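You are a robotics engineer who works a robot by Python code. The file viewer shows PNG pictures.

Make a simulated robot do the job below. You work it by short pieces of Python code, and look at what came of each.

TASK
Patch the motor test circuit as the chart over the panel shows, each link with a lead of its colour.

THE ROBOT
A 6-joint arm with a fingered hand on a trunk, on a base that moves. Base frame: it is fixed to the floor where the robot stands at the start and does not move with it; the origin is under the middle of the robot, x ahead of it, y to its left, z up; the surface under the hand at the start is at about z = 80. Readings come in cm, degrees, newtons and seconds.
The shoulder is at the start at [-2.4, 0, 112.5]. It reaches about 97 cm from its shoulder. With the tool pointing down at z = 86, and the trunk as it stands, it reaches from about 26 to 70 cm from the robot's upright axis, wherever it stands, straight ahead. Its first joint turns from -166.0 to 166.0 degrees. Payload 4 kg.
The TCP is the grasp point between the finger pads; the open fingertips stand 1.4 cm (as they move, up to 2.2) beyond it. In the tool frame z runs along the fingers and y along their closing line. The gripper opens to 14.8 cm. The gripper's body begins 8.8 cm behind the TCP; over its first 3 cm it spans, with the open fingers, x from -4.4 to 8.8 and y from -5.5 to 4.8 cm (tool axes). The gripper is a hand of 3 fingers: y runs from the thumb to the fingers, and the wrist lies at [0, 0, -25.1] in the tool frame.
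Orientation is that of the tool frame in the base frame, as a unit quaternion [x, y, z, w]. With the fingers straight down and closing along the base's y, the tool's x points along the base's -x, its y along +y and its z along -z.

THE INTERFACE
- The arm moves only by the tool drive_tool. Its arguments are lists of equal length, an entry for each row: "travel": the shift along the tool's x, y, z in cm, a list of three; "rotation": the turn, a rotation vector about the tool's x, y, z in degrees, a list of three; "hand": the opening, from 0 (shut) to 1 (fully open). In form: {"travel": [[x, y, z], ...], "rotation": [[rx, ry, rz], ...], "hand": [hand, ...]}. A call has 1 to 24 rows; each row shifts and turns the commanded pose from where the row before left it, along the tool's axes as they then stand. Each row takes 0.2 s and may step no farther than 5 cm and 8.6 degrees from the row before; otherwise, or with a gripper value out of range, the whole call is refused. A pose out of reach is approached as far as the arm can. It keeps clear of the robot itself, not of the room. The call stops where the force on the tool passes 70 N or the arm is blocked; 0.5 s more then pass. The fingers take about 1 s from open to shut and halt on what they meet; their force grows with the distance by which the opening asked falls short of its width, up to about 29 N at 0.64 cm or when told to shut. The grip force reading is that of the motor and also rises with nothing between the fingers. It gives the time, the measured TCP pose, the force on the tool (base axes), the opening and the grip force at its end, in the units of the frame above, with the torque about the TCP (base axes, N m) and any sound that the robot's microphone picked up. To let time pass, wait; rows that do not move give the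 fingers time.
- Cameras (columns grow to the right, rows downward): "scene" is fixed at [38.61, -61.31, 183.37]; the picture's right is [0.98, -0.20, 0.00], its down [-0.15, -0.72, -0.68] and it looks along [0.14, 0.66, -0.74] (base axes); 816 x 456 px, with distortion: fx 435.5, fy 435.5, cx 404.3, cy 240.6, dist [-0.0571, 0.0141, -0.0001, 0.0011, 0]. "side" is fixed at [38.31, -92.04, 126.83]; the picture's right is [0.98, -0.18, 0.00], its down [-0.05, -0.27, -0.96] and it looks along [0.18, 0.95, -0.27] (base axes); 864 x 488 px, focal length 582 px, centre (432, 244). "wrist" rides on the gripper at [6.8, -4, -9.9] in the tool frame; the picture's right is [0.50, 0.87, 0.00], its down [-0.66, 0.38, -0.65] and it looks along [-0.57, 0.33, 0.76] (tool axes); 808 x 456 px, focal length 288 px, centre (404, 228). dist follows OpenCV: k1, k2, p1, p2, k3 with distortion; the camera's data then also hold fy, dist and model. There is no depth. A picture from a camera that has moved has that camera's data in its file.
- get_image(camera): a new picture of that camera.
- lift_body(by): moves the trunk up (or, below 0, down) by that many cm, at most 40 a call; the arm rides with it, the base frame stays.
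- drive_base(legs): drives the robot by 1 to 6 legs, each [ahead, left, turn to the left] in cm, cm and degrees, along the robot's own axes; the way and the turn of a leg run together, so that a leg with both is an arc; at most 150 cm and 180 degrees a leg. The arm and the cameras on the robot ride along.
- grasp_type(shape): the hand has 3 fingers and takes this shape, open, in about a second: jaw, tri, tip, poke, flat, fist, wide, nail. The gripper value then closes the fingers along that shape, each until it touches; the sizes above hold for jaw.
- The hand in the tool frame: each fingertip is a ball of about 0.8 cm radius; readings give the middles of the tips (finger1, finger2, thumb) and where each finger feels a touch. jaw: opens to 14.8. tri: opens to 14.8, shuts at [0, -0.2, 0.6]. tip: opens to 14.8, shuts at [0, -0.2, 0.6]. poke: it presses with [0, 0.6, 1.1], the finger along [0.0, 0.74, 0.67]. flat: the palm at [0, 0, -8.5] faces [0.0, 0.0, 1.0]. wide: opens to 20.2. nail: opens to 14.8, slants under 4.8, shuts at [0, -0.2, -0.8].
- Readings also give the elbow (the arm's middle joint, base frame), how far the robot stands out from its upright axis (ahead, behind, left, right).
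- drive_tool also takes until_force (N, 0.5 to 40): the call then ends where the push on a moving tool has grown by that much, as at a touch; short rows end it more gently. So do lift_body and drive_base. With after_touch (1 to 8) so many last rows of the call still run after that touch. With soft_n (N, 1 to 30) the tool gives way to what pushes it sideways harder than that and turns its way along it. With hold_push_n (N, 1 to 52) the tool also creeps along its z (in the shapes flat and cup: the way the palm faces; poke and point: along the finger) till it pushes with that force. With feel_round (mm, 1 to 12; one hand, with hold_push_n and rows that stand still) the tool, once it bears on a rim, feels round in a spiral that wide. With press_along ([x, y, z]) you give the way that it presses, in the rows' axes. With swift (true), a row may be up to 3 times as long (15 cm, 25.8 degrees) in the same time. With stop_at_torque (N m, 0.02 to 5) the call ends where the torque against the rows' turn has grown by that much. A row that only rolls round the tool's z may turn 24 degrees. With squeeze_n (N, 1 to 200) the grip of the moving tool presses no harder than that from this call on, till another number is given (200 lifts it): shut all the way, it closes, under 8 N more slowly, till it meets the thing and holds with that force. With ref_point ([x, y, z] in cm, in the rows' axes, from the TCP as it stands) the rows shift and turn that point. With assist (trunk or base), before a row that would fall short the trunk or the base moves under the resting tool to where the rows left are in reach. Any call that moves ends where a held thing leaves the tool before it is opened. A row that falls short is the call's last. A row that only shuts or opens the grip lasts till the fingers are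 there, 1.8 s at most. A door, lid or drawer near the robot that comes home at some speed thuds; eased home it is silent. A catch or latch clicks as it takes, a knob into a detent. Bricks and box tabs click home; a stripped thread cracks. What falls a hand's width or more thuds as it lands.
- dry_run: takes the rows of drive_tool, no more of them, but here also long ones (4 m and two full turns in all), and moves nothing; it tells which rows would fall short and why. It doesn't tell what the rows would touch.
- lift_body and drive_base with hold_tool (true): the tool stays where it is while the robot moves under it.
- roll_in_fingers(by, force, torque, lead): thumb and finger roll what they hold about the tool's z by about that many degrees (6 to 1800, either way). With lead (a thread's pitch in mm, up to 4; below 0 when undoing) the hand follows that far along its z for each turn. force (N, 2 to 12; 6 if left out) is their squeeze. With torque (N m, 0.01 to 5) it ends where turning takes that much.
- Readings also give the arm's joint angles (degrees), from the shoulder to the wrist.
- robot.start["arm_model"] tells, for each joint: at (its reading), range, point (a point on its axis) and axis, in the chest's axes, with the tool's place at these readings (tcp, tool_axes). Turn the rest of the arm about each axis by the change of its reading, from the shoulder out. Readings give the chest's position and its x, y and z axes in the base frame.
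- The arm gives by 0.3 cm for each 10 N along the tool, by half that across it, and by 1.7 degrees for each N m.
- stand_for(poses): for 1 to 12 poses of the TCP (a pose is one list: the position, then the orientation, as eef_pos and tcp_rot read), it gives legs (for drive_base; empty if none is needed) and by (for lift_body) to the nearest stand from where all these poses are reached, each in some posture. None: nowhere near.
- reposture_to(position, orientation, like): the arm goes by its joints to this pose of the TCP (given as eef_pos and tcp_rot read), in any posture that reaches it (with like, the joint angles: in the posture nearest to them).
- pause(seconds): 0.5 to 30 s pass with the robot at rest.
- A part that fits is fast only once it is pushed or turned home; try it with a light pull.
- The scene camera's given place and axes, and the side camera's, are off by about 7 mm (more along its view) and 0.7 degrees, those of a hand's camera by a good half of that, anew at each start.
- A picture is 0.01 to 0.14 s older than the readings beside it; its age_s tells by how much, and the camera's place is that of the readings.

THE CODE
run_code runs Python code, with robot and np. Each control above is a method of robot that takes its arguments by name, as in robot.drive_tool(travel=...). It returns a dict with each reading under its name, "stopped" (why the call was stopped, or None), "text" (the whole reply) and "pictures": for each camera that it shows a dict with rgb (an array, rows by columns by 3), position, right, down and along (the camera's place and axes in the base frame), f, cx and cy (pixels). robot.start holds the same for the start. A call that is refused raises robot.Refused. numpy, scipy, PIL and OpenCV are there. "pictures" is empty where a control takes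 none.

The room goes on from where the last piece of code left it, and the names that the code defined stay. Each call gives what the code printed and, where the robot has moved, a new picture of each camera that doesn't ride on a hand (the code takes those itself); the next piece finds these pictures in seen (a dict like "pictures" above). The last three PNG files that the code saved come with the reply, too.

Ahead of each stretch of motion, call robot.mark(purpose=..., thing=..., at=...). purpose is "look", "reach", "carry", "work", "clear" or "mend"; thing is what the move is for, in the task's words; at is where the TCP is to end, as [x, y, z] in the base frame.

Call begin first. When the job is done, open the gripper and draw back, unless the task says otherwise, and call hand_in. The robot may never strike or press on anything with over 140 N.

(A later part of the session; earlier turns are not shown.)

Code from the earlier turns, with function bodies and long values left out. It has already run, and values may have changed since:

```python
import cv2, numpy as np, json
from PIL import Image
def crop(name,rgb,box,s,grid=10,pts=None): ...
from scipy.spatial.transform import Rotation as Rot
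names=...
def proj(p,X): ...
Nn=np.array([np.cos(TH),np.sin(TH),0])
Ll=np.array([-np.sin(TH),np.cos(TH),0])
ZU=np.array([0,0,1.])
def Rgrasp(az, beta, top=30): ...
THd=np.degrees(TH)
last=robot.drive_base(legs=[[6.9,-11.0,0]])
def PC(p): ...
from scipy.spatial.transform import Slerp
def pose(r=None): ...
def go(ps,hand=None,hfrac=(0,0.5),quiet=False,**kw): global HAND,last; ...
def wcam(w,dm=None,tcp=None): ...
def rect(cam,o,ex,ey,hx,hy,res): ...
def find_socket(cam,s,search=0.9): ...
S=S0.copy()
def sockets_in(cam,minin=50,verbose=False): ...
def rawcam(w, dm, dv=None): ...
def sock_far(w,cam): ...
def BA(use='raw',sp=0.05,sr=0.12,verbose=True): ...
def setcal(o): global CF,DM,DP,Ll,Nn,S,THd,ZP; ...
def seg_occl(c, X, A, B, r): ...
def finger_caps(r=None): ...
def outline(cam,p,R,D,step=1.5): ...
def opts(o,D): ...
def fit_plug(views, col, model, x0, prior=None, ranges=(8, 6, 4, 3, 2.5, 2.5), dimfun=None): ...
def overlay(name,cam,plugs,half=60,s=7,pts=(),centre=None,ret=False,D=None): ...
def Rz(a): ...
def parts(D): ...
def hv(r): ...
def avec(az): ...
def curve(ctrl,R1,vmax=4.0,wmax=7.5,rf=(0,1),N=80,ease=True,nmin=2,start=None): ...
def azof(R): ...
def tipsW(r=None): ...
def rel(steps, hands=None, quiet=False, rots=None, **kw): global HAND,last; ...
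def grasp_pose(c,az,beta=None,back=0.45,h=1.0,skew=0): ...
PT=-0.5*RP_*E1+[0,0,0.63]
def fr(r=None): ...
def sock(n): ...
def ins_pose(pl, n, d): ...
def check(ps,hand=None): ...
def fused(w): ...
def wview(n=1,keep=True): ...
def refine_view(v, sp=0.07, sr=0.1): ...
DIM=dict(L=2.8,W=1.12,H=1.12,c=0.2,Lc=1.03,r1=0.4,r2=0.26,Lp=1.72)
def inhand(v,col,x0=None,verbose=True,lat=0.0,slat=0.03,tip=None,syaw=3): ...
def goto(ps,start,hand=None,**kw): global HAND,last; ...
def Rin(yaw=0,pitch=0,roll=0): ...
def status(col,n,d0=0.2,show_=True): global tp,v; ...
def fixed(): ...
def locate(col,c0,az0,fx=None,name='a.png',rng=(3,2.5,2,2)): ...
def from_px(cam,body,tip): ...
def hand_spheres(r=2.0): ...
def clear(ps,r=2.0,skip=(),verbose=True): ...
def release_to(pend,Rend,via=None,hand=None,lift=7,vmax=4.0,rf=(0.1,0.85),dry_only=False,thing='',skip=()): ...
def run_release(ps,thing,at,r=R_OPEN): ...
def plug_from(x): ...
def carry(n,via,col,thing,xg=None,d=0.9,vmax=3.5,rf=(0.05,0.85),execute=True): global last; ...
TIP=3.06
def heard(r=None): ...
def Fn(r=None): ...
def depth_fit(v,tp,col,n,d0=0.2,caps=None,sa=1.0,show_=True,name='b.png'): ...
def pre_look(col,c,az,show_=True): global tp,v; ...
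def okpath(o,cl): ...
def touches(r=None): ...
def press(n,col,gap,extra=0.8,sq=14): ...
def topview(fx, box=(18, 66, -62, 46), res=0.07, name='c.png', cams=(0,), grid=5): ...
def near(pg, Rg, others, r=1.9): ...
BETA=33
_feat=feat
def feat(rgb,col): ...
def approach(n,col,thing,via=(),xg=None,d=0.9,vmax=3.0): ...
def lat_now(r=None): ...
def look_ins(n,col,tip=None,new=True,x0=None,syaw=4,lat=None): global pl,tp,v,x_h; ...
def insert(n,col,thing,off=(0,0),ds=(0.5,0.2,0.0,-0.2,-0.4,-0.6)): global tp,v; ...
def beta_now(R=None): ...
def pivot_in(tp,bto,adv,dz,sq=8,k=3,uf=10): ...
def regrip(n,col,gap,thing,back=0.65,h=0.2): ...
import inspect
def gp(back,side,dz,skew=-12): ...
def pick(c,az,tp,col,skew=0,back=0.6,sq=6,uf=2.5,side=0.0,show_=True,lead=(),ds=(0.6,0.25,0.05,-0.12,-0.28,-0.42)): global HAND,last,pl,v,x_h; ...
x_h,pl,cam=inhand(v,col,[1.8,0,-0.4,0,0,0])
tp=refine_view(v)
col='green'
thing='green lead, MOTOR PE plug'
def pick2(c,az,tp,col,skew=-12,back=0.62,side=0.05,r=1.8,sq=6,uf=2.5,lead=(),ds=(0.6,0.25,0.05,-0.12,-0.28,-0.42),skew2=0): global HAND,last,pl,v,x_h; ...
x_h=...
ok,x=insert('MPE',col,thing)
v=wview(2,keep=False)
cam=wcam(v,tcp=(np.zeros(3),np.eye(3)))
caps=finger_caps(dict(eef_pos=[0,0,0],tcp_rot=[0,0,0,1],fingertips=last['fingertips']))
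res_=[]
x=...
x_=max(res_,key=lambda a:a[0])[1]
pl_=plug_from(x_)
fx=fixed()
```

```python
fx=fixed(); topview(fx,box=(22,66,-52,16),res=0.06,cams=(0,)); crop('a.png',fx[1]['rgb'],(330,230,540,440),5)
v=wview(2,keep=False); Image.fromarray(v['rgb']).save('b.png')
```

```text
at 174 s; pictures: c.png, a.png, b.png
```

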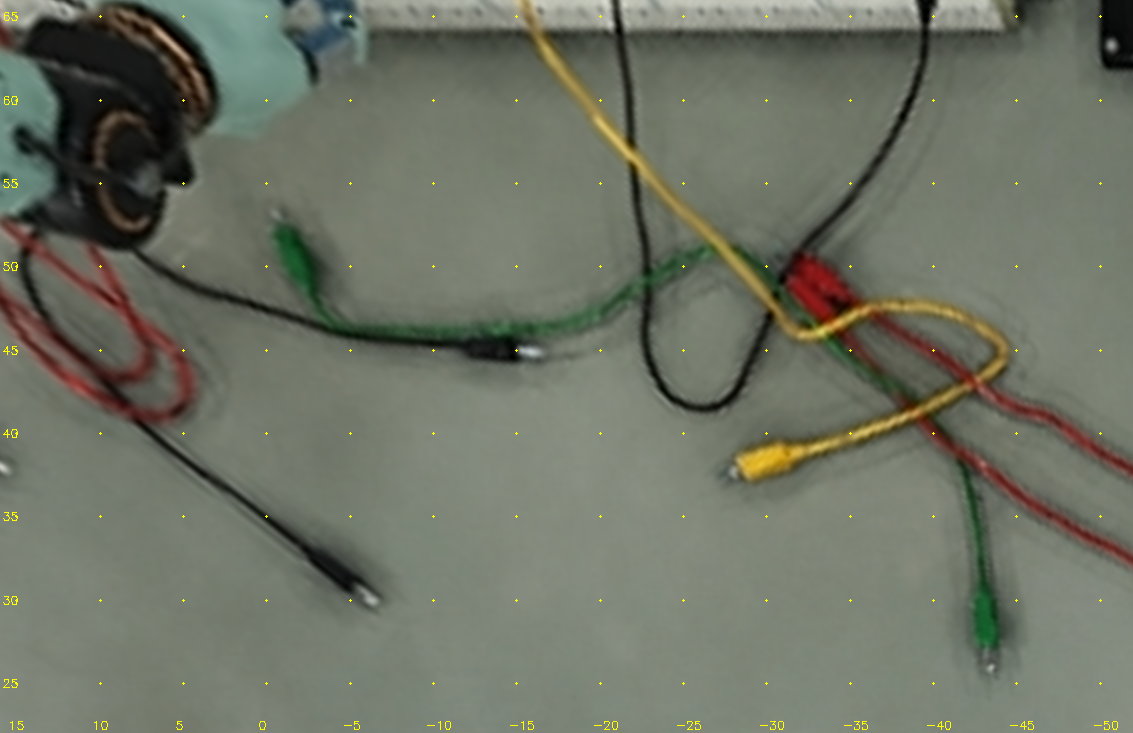

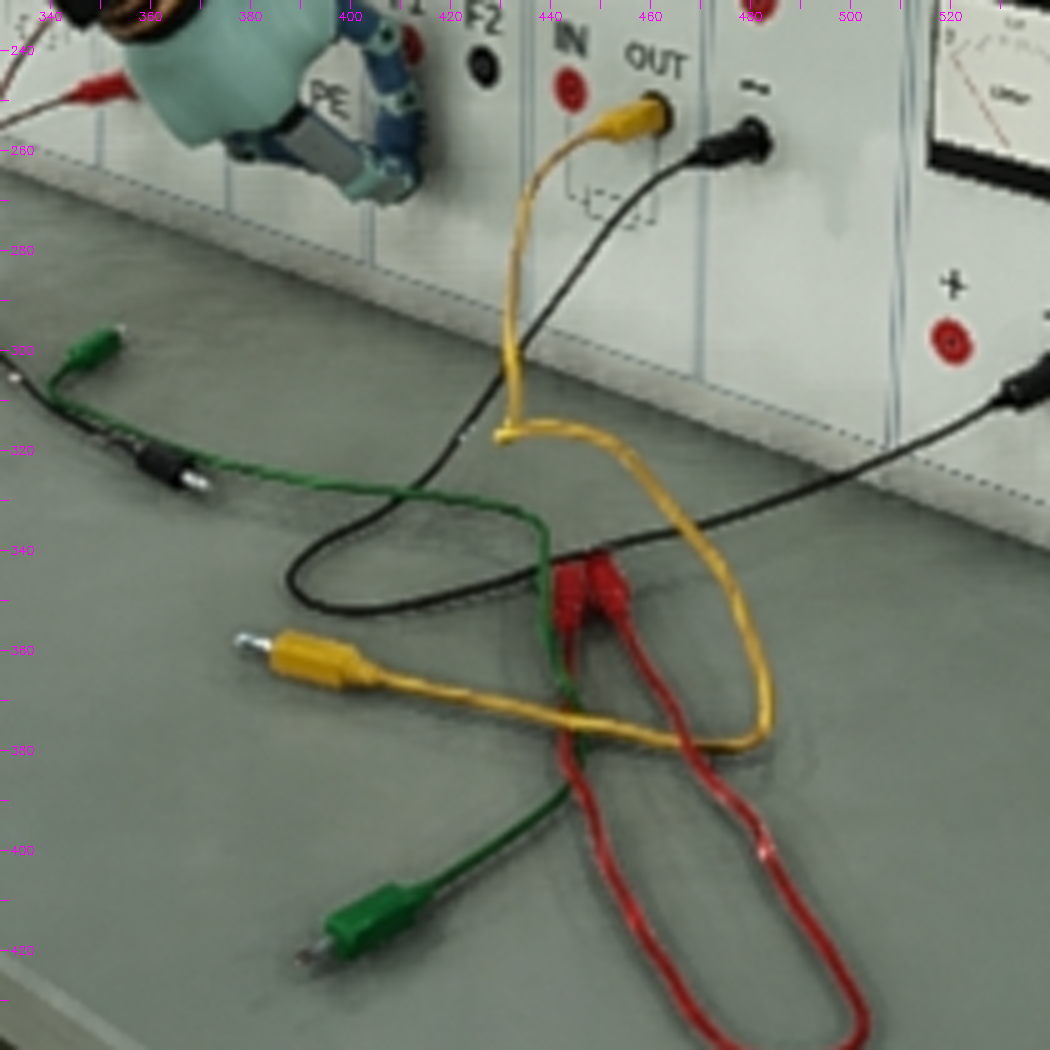

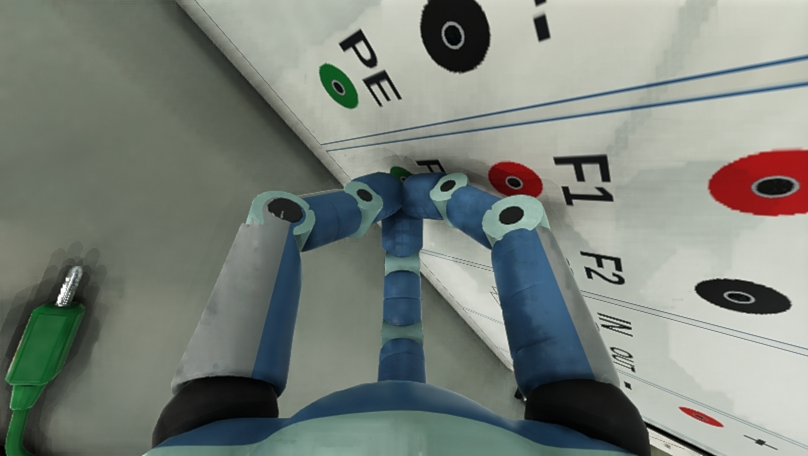

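```python
def insert(n,col,thing,off=(0,0),sweep=True,amp=0.22,d0=0.1,uf=3.5):
    global v,tp
    o_=off[0]*Ll+off[1]*ZU; P=lambda d,w=0:(ins_pose(pl,n,d)[0]+o_+w*u,ins_pose(pl,n,d)[1])
    t=pl[0]+TIP*pl[1][:,0]; cam0=wcam(v,tcp=(np.zeros(3),np.eye(3)))['position']
    ray_=ins_pose(pl,n,0)[1]@(t-cam0); k=ray_@Nn; u=ray_-k*Nn; k/=np.linalg.norm(u); u/=np.linalg.norm(u)
    robot.mark(purpose='work',thing=thing,at=P(-1.6)[0].tolist())
    if sweep: ps=[P(d0-k*s,s) for s in (-0.5,-0.33,-0.18,-0.04,0.1,amp)]+[P(-0.25,amp*0.75),P(-0.42,amp*0.3),P(-0.6,0)]
    else: ps=[P(d) for d in (0.5,0.2,0.0,-0.2,-0.4,-0.6)]
    ang=np.degrees(Rot.from_matrix(tp[1].T@ps[0][1]).magnitude())
    if ang>4:
        Rm=Slerp([0,1],Rot.from_matrix([tp[1],ps[0][1]]))(0.55).as_matrix()
        ps=[((0.45*(tp[0]+tp[1]@t)+0.55*(ps[0][0]+ps[0][1]@t))-Rm@t,Rm),ps[0]]+ps
    print('rows',len(ps)); goto(ps,tp,until_force=uf)
    return judge(n,col)
def judge(n,col):
    global v,tp
    v=wview(1,keep=False); v['sock']=sockets_in(wcam(v),minin=42); tp=refine_view(v)
    d=PC(tp[0]+tp[1]@(pl[0]+TIP*pl[1][:,0])-sock(n)); print('tip by the old estimate',d)
    x=depth_fit(v,tp,col,n,1.1,sa=3); info=DF_INFO
    R=Rin(x[1],x[2],x[3]); ct=tp[1].T@(sock(n)+x[4]*Ll+x[5]*ZU-R[:,0]*(x[0]+1.4)-tp[0]); G=Rgrasp(0,BETA).T; at=G.T@tp[1].T@R[:,0]; xx=G.T@(ct-PT)
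    print('by the hole: centre',xx,'axis at pinch (left,up)',(xx-at*xx[0]/at[0])[1:],'yaw,pitch',np.degrees([at[1],-at[2]]).round(1),'lat reading',round(lat_now(),2))
    ok=abs(x[4])<0.07 and abs(x[5])<0.07 and abs(x[1])<4.5 and abs(x[2])<4.5 and x[0]<1.35 and info['inl']>=max(15,0.6*info['of']) and abs(xx[0]-x_h[0])<0.2 and not last['stopped']
    print('entered' if ok else 'NOT SURE',Fn())
    return ok,x
src=inspect.getsource(depth_fit); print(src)
Gb=locate(col,*from_px('side',(348.5,299.3),(355,295.3)),fx,name='a.png')
cam=wcam(v,tcp=tp)
x,info=fit_plug([(cam,None)],col,lambda x:(np.r_[x[:2],ZP],Rz(x[2])),np.r_[Gb[0][:2],Gb[1]],ranges=(14,10,7,5,4,3,2.5)); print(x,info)
overlay('b.png',cam,[(np.r_[x[:2],ZP],Rz(x[2]))],half=110,s=4); c,az=np.r_[x[:2],ZP],x[2]; print(PC(c),az-THd)
```

```text
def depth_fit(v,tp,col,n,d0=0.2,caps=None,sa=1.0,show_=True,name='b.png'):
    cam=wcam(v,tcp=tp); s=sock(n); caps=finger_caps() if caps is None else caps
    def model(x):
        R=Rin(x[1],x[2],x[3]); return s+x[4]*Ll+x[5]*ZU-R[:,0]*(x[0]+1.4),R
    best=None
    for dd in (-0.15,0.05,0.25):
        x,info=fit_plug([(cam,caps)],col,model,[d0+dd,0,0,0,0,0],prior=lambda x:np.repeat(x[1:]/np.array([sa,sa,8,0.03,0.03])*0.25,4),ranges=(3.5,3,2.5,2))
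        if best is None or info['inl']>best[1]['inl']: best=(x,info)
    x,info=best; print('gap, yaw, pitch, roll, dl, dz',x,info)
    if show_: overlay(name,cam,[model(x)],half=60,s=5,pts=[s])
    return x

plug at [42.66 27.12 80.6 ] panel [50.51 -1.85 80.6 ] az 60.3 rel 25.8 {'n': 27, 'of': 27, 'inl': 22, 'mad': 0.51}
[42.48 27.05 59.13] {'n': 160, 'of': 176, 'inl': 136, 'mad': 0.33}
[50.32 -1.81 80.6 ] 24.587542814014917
at 174 s; pictures: a.png, b.png
```

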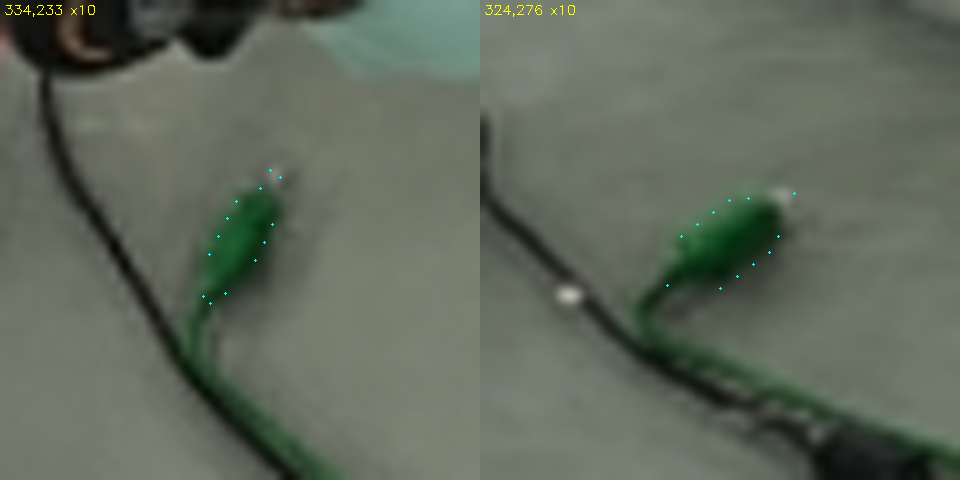

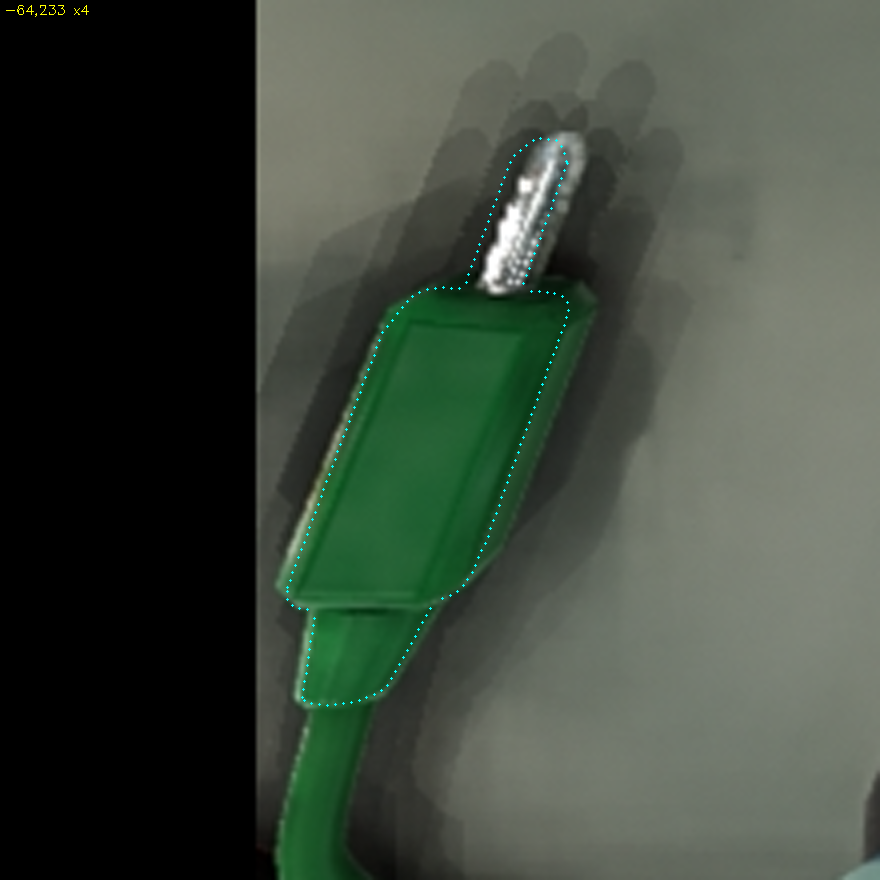

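```python
exec(src.replace("x,info=best; print(","global DF_INFO; x,info=best; DF_INFO=info; print("))
print(DIM); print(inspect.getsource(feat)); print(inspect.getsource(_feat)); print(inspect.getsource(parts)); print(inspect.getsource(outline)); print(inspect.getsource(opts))
ims=[]
for r0 in (-25,0,25):
    mdl=lambda x:(np.r_[x[:2],x[4]],Rz(x[2])@Rot.from_euler('YX',[x[5],x[3]],degrees=True).as_matrix())
    x,info=fit_plug([(cam,None)],col,mdl,np.r_[c[:2]+0.08*avec(az-90),az,r0,ZP+0.1,0],prior=lambda x:[(x[4]-ZP)/0.05,x[5]/0.5],ranges=(8,6,5,4,3,2.5)); print(x,info)
    ims.append(overlay('',cam,[mdl(x)],half=90,s=3,ret=True,centre=(80,335)))
Image.fromarray(np.hstack(ims)).save('b.png')
```

```text
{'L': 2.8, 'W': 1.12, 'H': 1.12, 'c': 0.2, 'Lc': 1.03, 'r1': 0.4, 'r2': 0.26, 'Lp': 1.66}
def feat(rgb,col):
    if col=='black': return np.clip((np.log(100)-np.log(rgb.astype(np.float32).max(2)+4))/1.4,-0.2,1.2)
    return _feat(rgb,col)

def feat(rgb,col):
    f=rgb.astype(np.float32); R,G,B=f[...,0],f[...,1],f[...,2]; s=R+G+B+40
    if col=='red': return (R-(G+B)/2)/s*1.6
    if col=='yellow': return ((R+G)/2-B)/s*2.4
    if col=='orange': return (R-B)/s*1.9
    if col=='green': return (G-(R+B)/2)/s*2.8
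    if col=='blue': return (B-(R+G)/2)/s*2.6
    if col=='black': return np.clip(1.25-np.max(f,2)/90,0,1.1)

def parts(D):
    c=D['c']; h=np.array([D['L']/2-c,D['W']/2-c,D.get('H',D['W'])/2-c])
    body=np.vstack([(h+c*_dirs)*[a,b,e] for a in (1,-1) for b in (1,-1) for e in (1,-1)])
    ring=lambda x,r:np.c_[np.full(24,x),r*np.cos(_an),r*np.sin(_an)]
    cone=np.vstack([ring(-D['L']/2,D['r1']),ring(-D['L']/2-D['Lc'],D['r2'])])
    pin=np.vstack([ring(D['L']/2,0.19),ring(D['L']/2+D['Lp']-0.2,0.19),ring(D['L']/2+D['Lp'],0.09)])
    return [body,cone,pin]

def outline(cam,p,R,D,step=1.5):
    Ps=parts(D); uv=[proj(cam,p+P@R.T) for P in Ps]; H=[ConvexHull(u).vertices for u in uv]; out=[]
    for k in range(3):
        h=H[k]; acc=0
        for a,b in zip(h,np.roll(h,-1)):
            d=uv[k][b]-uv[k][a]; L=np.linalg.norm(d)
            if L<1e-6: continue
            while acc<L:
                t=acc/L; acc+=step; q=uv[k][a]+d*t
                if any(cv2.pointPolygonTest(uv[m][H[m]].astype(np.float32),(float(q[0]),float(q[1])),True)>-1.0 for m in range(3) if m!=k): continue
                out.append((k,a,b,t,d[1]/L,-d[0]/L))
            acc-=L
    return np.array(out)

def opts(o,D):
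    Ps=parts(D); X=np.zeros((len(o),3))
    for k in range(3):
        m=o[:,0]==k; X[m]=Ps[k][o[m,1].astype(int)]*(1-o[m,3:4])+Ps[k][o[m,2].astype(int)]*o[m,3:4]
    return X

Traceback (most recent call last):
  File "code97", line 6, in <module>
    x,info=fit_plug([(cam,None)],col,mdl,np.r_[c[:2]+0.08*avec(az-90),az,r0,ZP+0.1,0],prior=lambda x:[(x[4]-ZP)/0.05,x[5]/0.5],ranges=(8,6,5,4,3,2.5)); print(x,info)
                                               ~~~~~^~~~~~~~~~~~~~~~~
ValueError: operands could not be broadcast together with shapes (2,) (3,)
at 174 s; pictures: none, as the robot has not moved
```

```python
ims=[]
for r0 in (-25,0,25):
    mdl=lambda x:(np.r_[x[:2],x[4]],Rz(x[2])@Rot.from_euler('YX',[x[5],x[3]],degrees=True).as_matrix())
    x,info=fit_plug([(cam,None)],col,mdl,np.r_[(c+0.1*avec(az-90))[:2],az,r0,ZP+0.05,0],prior=lambda x:[(x[4]-ZP)/0.05,x[5]/0.5],ranges=(5,4,3,2.5)); print(x,info)
    ims.append(overlay('',cam,[mdl(x)],half=85,s=3,ret=True,centre=(80,335)))
Image.fromarray(np.hstack(ims)).save('b.png')
```

```text
[ 42.73  27.27  57.67 -11.8   81.16  -0.04] {'n': 169, 'of': 185, 'inl': 164, 'mad': 0.26}
[42.45 27.02 59.14  0.04 80.53  0.02] {'n': 162, 'of': 176, 'inl': 142, 'mad': 0.33}
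[42.53 27.04 58.01 21.39 80.66 -0.01] {'n': 152, 'of': 177, 'inl': 140, 'mad': 0.25}
at 174 s; pictures: b.png
```

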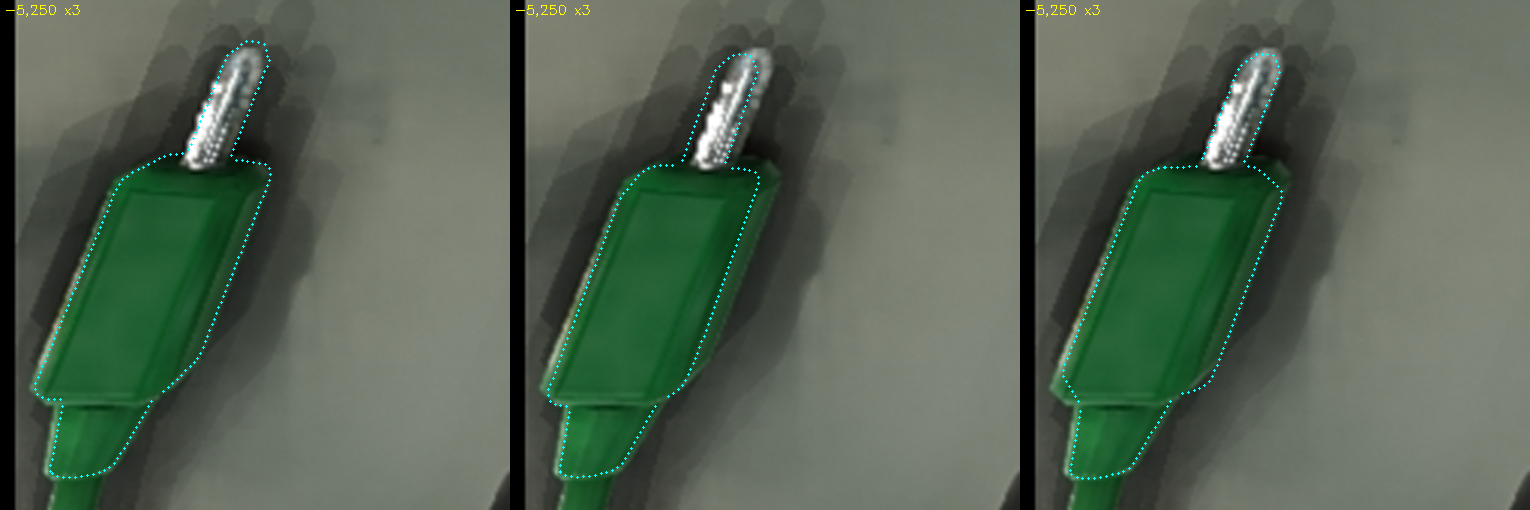

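```python
ims=[]
for cc in (0.2,0.12):
    df_=lambda x:dict(DIM,W=x[3],H=x[4],L=x[5],c=cc)
    mdl=lambda x:(np.r_[x[:2],ZP],Rz(x[2]))
    x,info=fit_plug([(cam,None)],col,mdl,np.r_[42.55,27.05,58,1.25,1.2,2.8],prior=lambda x:[(x[4]-1.2)/0.02],ranges=(4,3,2.5),dimfun=df_); print(x,info)
    ims.append(overlay('',cam,[mdl(x)],half=85,s=4,ret=True,centre=(80,335),D=df_(x)))
Image.fromarray(np.hstack(ims)).save('b.png')
print(cam['position'],np.linalg.norm(cam['position']-c))
```

```text
[42.53 27.02 57.76  1.3   0.75  2.85] {'n': 167, 'of': 185, 'inl': 155, 'mad': 0.3}
[42.6  27.09 58.1   1.26  1.2   2.76] {'n': 157, 'of': 188, 'inl': 130, 'mad': 0.27}
[47.19 32.87 97.8 ] 18.761288116400124
at 174 s; pictures: b.png
```

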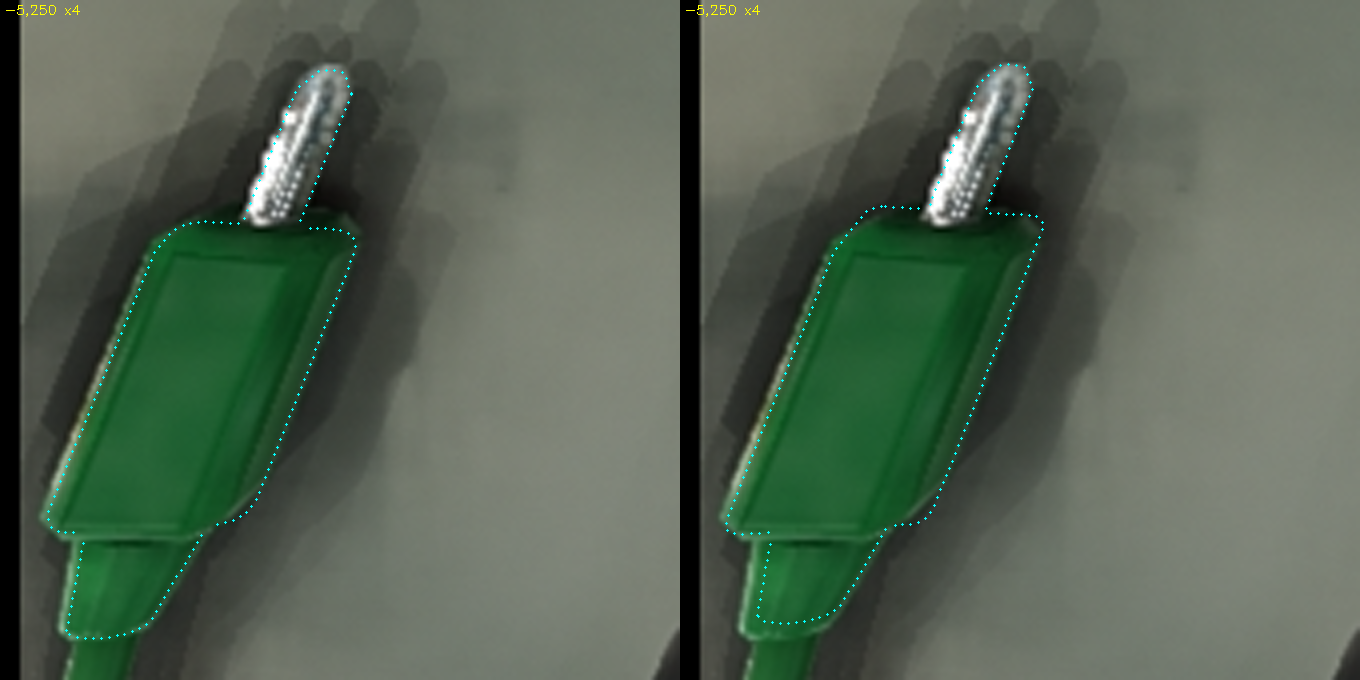

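```python
c,az=np.array([42.56,27.06,ZP]),58.0
pg,Rg=grasp_pose(c,az,back=0.62); pre=pg+[0,0,1.5]-0.3*avec(az)
p,R=pose(); ps=curve([p-4*Nn+[0,0,0.8],pre+[0,0,4]+1.0*avec(az),pre],Rg,vmax=3,rf=(0.15,0.9)); o=check(ps); cl=clear(ps[1:]); print(o[:,:6].round())
if okpath(o,cl):
    robot.mark(purpose='mend',thing=thing,at=pg.tolist()); go(ps,hv(1.95),hfrac=(0.15,0.6)); c,az=pre_look(col,c,az)
```

```text
rows 7 end [-34.  47. 132. -20. -60.  53.] max err 0.02 min margin 15.0 min|j6| 32.0 max step 9.0
clearance {'panel': 3.4, 'table': 1.5, 'plugs': 5.2} {'panel': (0, np.int64(0)), 'table': (5, np.int64(10)), 'plugs': (0, ('A+', 35))}
[[-41.  41. 114.  19. -32.  45.]
 [-41.  39. 119.  11. -37.  50.]
 [-40.  39. 124.   2. -42.  54.]
 [-39.  40. 128.  -5. -47.  55.]
 [-37.  42. 131. -12. -53.  55.]
 [-35.  45. 132. -20. -59.  54.]
 [-34.  47. 132. -20. -60.  53.]]
stopped: stopped in row 1: the held thing left the tool; the commanded pose is now the measured one | t=175.2 eef_pos=[55.55, 29.85, 88.03] contact_force=[-2.0, 0.0, 0.4] torque=[0.03, -0.02, 0.0] finger_gap=0.61 grip_force=0.1 fingertips=[[0.74, 0.43, 0.48], [-0.88, 0.47, 0.52], [0.02, -1.14, 0.68]] joint angles=[-40.8, 42.1, 0.0, 110.8, 19.3, -30.8, 44.9]
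    ['touch: [[2.83, 1.56, -0.23], -, -]', "joints allow a turn about the tool's z of: [120.0, -210.0]", 'stopped in row 1: the held thing left the tool; the commanded pose is now the measured one']
view shift [-0.08  0.03  0.05 -0.01  0.04  0.05] res px 0.18
wrist fit [42.68 27.19 59.13] {'n': 164, 'of': 176, 'inl': 144, 'mad': 0.48} moved by [0.12 0.13] 1.1
at 175 s; pictures: scene, side, b.png
```

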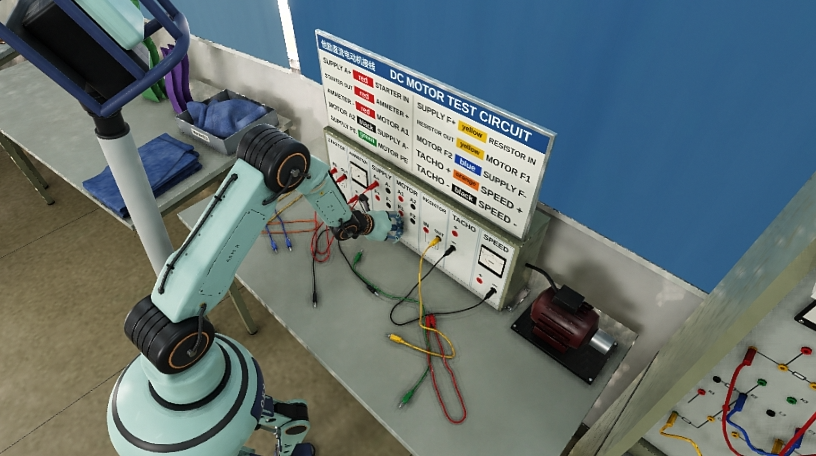

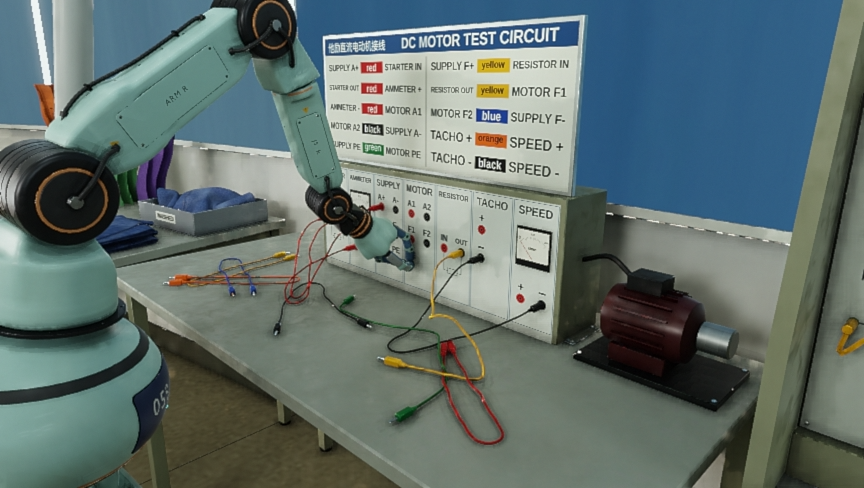

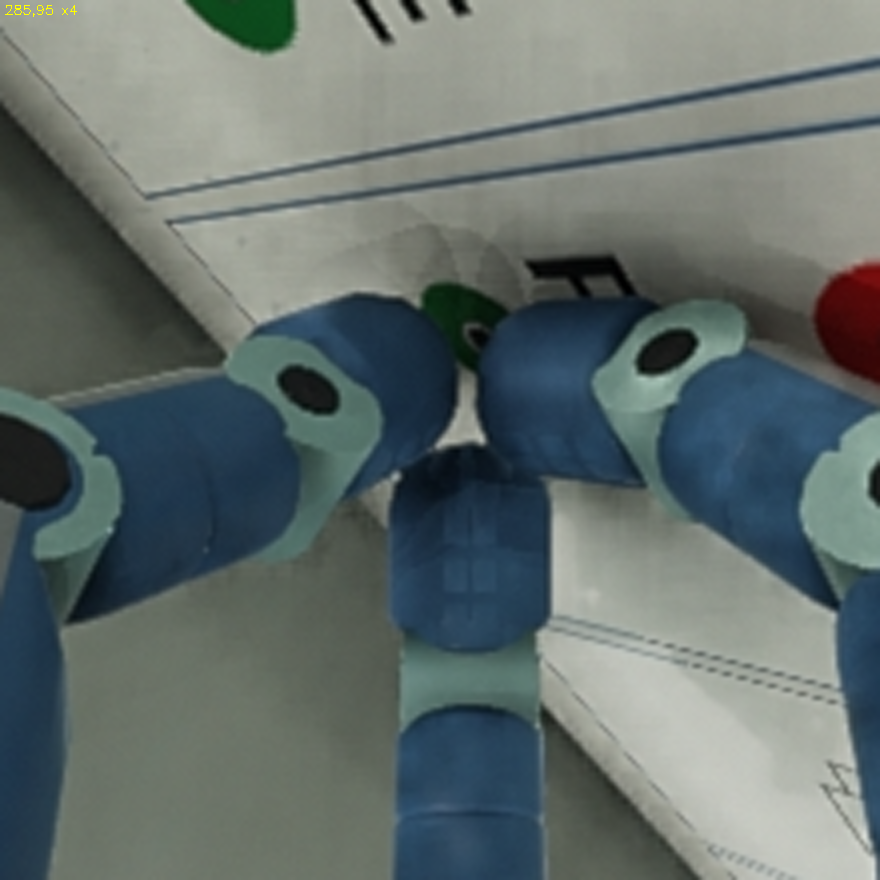

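```python
c,az=np.array([42.6,27.1,ZP]),58.0
p,R=pose(); ps=curve([p-4*Nn+[0,0,0.8],pre+[0,0,4]+1.0*avec(az),pre],Rg,vmax=3,rf=(0.15,0.9))
go(ps,hv(1.95),hfrac=(0.15,0.6))
if not last['stopped']: c,az=pre_look(col,c,az)
```

```text
stopped: None | t=177.0 eef_pos=[41.88, 26.17, 83.58] contact_force=[-0.7, 0.1, 0.5] torque=[-0.04, -0.01, -0.02] finger_gap=2.32 grip_force=0.1 fingertips=[[1.68, 0.93, 0.58], [-1.71, 1.07, 0.6], [0.02, -2.0, 0.59]] joint angles=[-34.5, 46.8, 0.0, 132.2, -19.9, -60.1, 53.0]
    ["joints allow a turn about the tool's z of: [120.0, -220.0]"]
view shift [ 0.05 -0.01  0.03  0.03  0.02  0.01] res px 0.09
wrist fit [42.69 27.26 59.96] {'n': 55, 'of': 58, 'inl': 54, 'mad': 0.1} moved by [0.09 0.16] 2.0
at 177 s; pictures: scene, side, b.png
```

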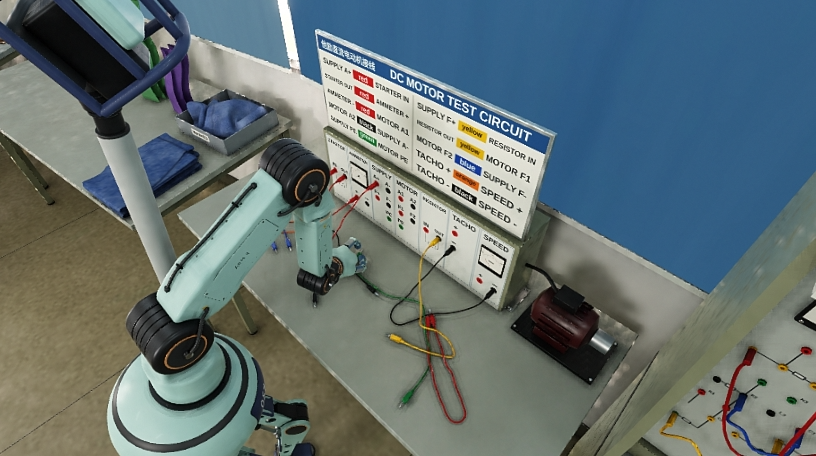

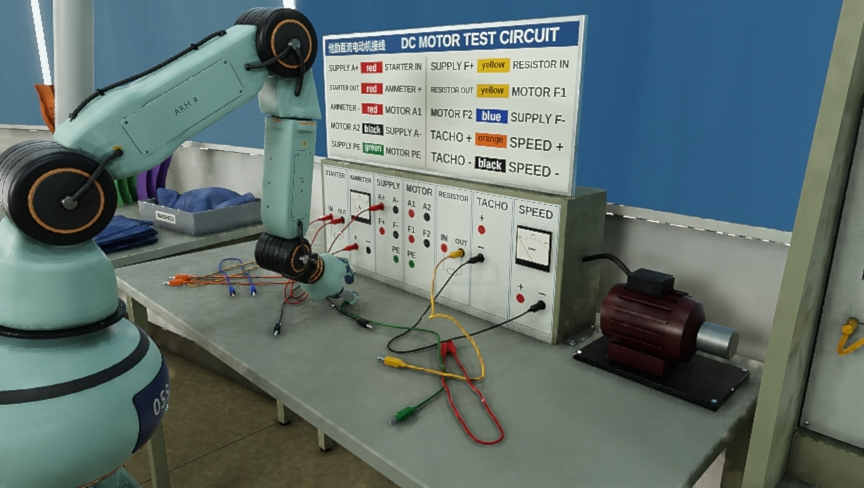

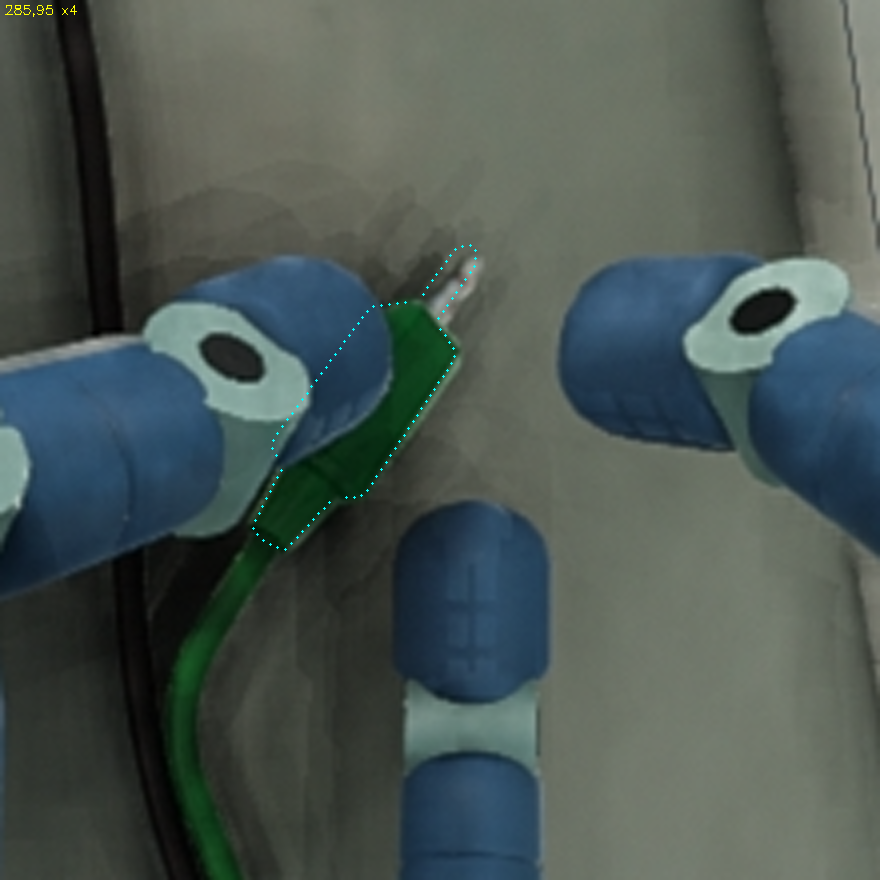

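```python
ok=pick(c,az,tp,col,back=0.62,skew=-1,side=-0.08,sq=5); print(ok)
```

```text
stopped: None | t=180.0 eef_pos=[42.42, 26.69, 81.86] contact_force=[0.0, 0.8, -0.2] torque=[0.01, 0.01, 0.01] finger_gap=1.26 grip_force=3.3 fingertips=[[0.84, 0.42, 0.32], [-1.19, 0.82, 0.43], [0.02, -1.29, 0.44]] joint angles=[-33.9, 50.1, 0.0, 129.4, -21.4, -61.0, 52.9]
    ['mean force: [0.3, 0.04, 0.45]', 'touch: [-, [-0.94, 0.22, 0.58], [-0.29, -0.67, 0.55]]', "joints allow a turn about the tool's z of: [120.0, -220.0]", 'a touch in row 6; it went on from row 7']
TCP over plan -0.12 tips z [82.48 81.1  81.1 ] r [0.94 1.45 1.29] [None, [-0.94, 0.22, 0.58], [-0.29, -0.67, 0.55]]
in hand [ 0.4  -0.    0.1  -0.82 -5.73 -4.16] {'n': 32, 'of': 39, 'inl': 30, 'mad': 0.14}
True
at 180 s; pictures: scene, side, a.png
```

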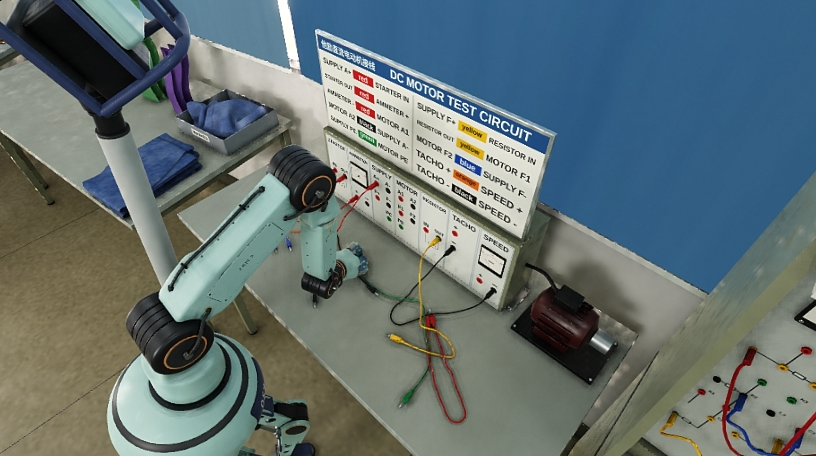

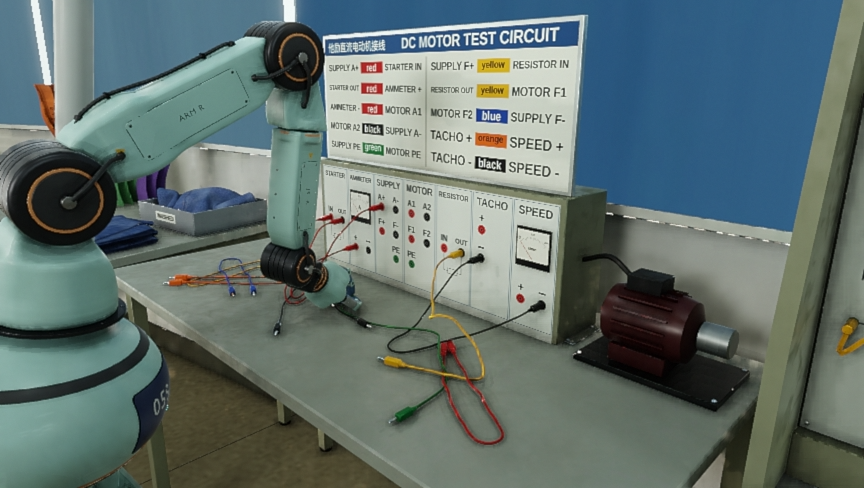

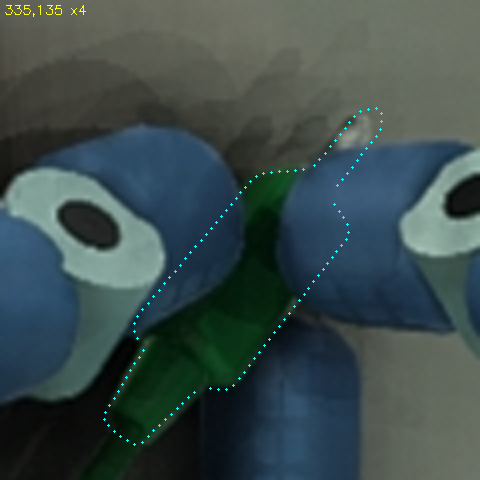

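```python
p,R=pose()
if approach('MPE',col,thing,via=[p+[0,0,4],p+[0,0,7]+2*Nn-2*Ll],xg=[0.55,0,-0.12,0,-7,0],vmax=2.5): look_ins('MPE',col)
```

```text
rows 7 end [-40.  40. 116.  13. -33.  48.] max err 0.01 min margin 15.0 min|j6| 33.0 max step 7.0
clearance {'panel': 2.3, 'table': 1.5, 'plugs': 3.5} {'panel': (6, np.int64(0)), 'table': (0, np.int64(10)), 'plugs': (6, ('A+', 35))}
stopped: None | t=181.8 eef_pos=[53.42, 28.45, 87.83] contact_force=[0.4, -0.8, 0.3] torque=[0.02, -0.02, 0.02] finger_gap=0.89 grip_force=2.7 fingertips=[[0.54, 0.3, 0.33], [-1.22, 0.86, 0.6], [0.05, -1.22, 0.62]] joint angles=[-39.9, 40.3, 0.0, 115.8, 12.4, -32.6, 49.0]
    ['touch: [-, [-1.04, 0.34, 0.56], [-0.26, -0.68, 0.58]]', "joints allow a turn about the tool's z of: [120.0, -220.0]"]
(array([0.62, 1.49, 1.22]), array([0.33, 0.6 , 0.62]))
['SPE', 'A2', 'F1', 'F2', 'MPE', 'R_IN', 'T+']
view shift [-0.    0.03  0.15 -0.01 -0.02  0.  ] res px 0.51
lat -0.14 in hand [ 0.63 -0.17 -0.01 -2.3  -4.83 -0.3 ] axis height at pinch -0.06 {'n': 25, 'of': 34, 'inl': 25, 'mad': 0.12}
tip - socket (n,l,z) [-0.75 -0.31 -0.01] axis [ 1.   -0.03 -0.04] tip px [430.95 164.03]
at 182 s; pictures: scene, side, b.png
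```

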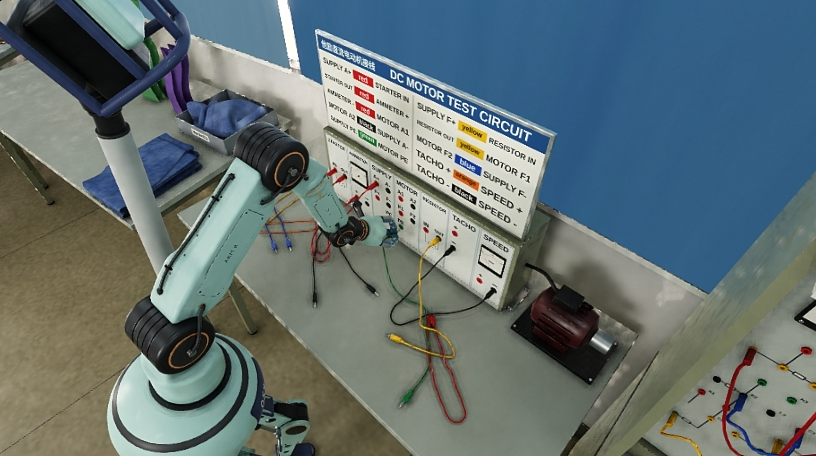

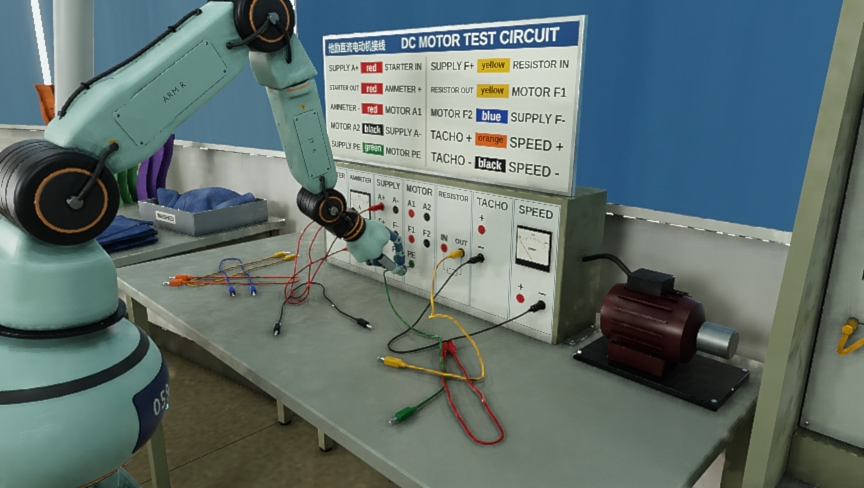

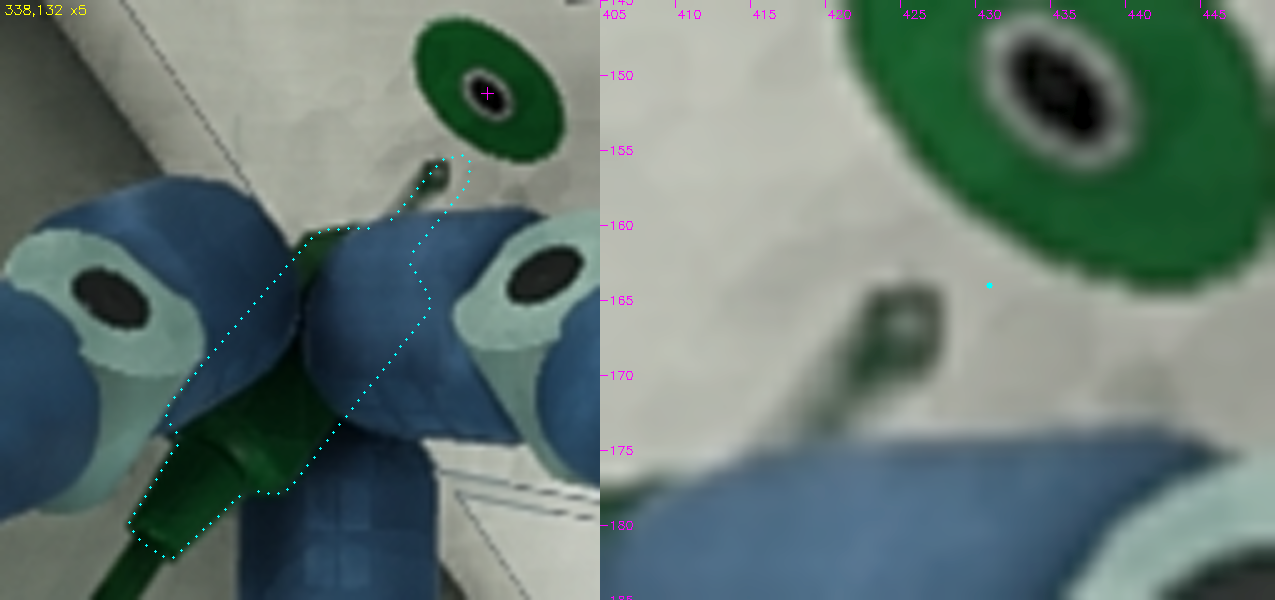

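```python
look_ins('MPE',col,tip=(427.2,164.2),new=False,x0=x_h)
cam=wcam(v,tcp=tp); print({names[i]:(np.array(u)-proj(cam,S[i])[0]).round(2) for i,u in v['sock'].items()})
```

```text
lat -0.14 in hand [ 0.63 -0.17 -0.11 -2.17 -1.99  0.68] axis height at pinch -0.13 {'n': 23, 'of': 31, 'inl': 23, 'mad': 0.1}
tip - socket (n,l,z) [-0.77 -0.31 -0.26] axis [ 1.   -0.03 -0.09] tip px [427.24 164.33]
{'SPE': array([-0.1 , -0.07]), 'A2': array([-0.25, -0.  ]), 'F1': array([ 0.09, -0.04]), 'F2': array([0.08, 0.04]), 'MPE': array([-0.03, -0.01]), 'R_IN': array([0.52, 0.16]), 'T+': array([-0.02, -0.02])}
at 182 s; pictures: b.png
```

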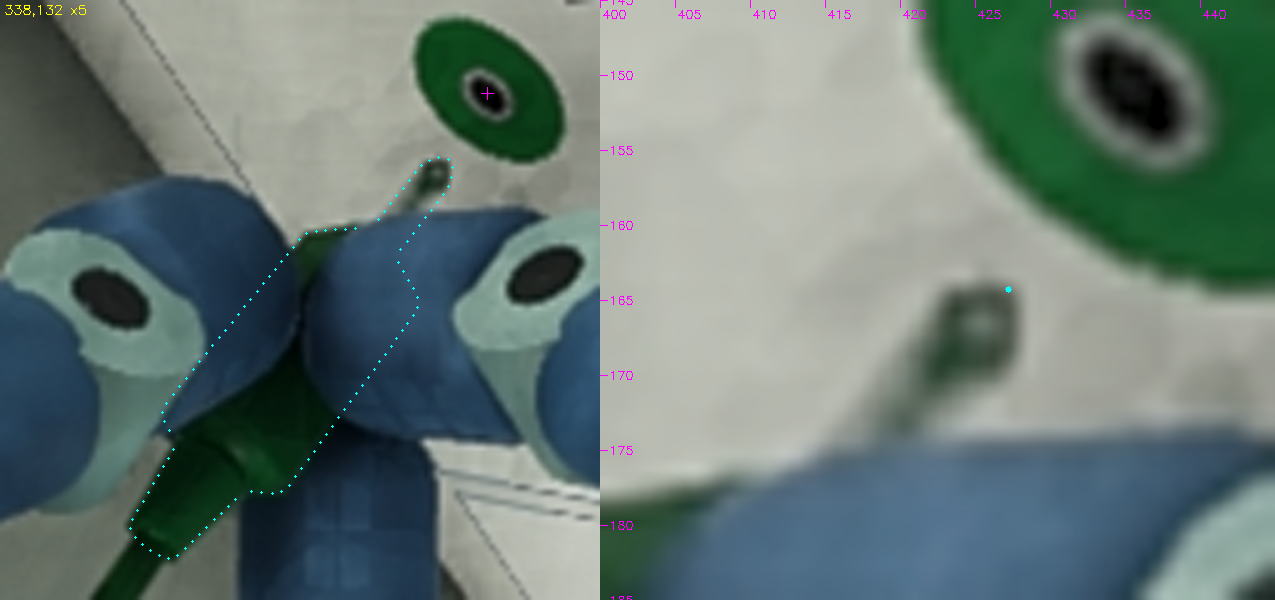

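```python
ok,x=insert('MPE',col,thing)
```

```text
rows 11
stopped: stopped in row 11: the force on the tool changed by as much as was asked; the commanded pose now lies on the row's line, as far along as the tool got | t=184.4 eef_pos=[54.06, 29.02, 87.66] contact_force=[-0.5, -0.2, 0.4] torque=[-0.05, 0.02, -0.02] finger_gap=1.1 grip_force=3.0 fingertips=[[0.53, 0.34, 0.3], [-1.19, 0.73, 0.49], [0.0, -1.25, 0.49]] joint angles=[-39.0, 42.8, 0.0, 116.2, 7.0, -40.0, 51.9]
    ['touch: [-, [-0.91, 0.28, 0.49], [-0.33, -0.73, 0.54]]', "joints allow a turn about the tool's z of: [120.0, -220.0]", "stopped in row 11: the force on the tool changed by as much as was asked; the commanded pose now lies on the row's line, as far along as the tool got"]
view shift [-0.07 -0.05 -0.03  0.02 -0.01  0.01] res px 0.36
tip by the old estimate [ 0.07 -0.15 -0.28]
gap, yaw, pitch, roll, dl, dz [  1.71  -0.47  -0.72 -23.61   0.    -0.  ] {'n': 20, 'of': 41, 'inl': 18, 'mad': 0.05}
by the hole: centre [0.5  0.01 0.11] axis at pinch (left,up) [0.03 0.08] yaw,pitch [-2.6 -3. ] lat reading -0.07
NOT SURE [-0.53  0.12  0.4 ]
at 184 s; pictures: scene, side, b.png
```

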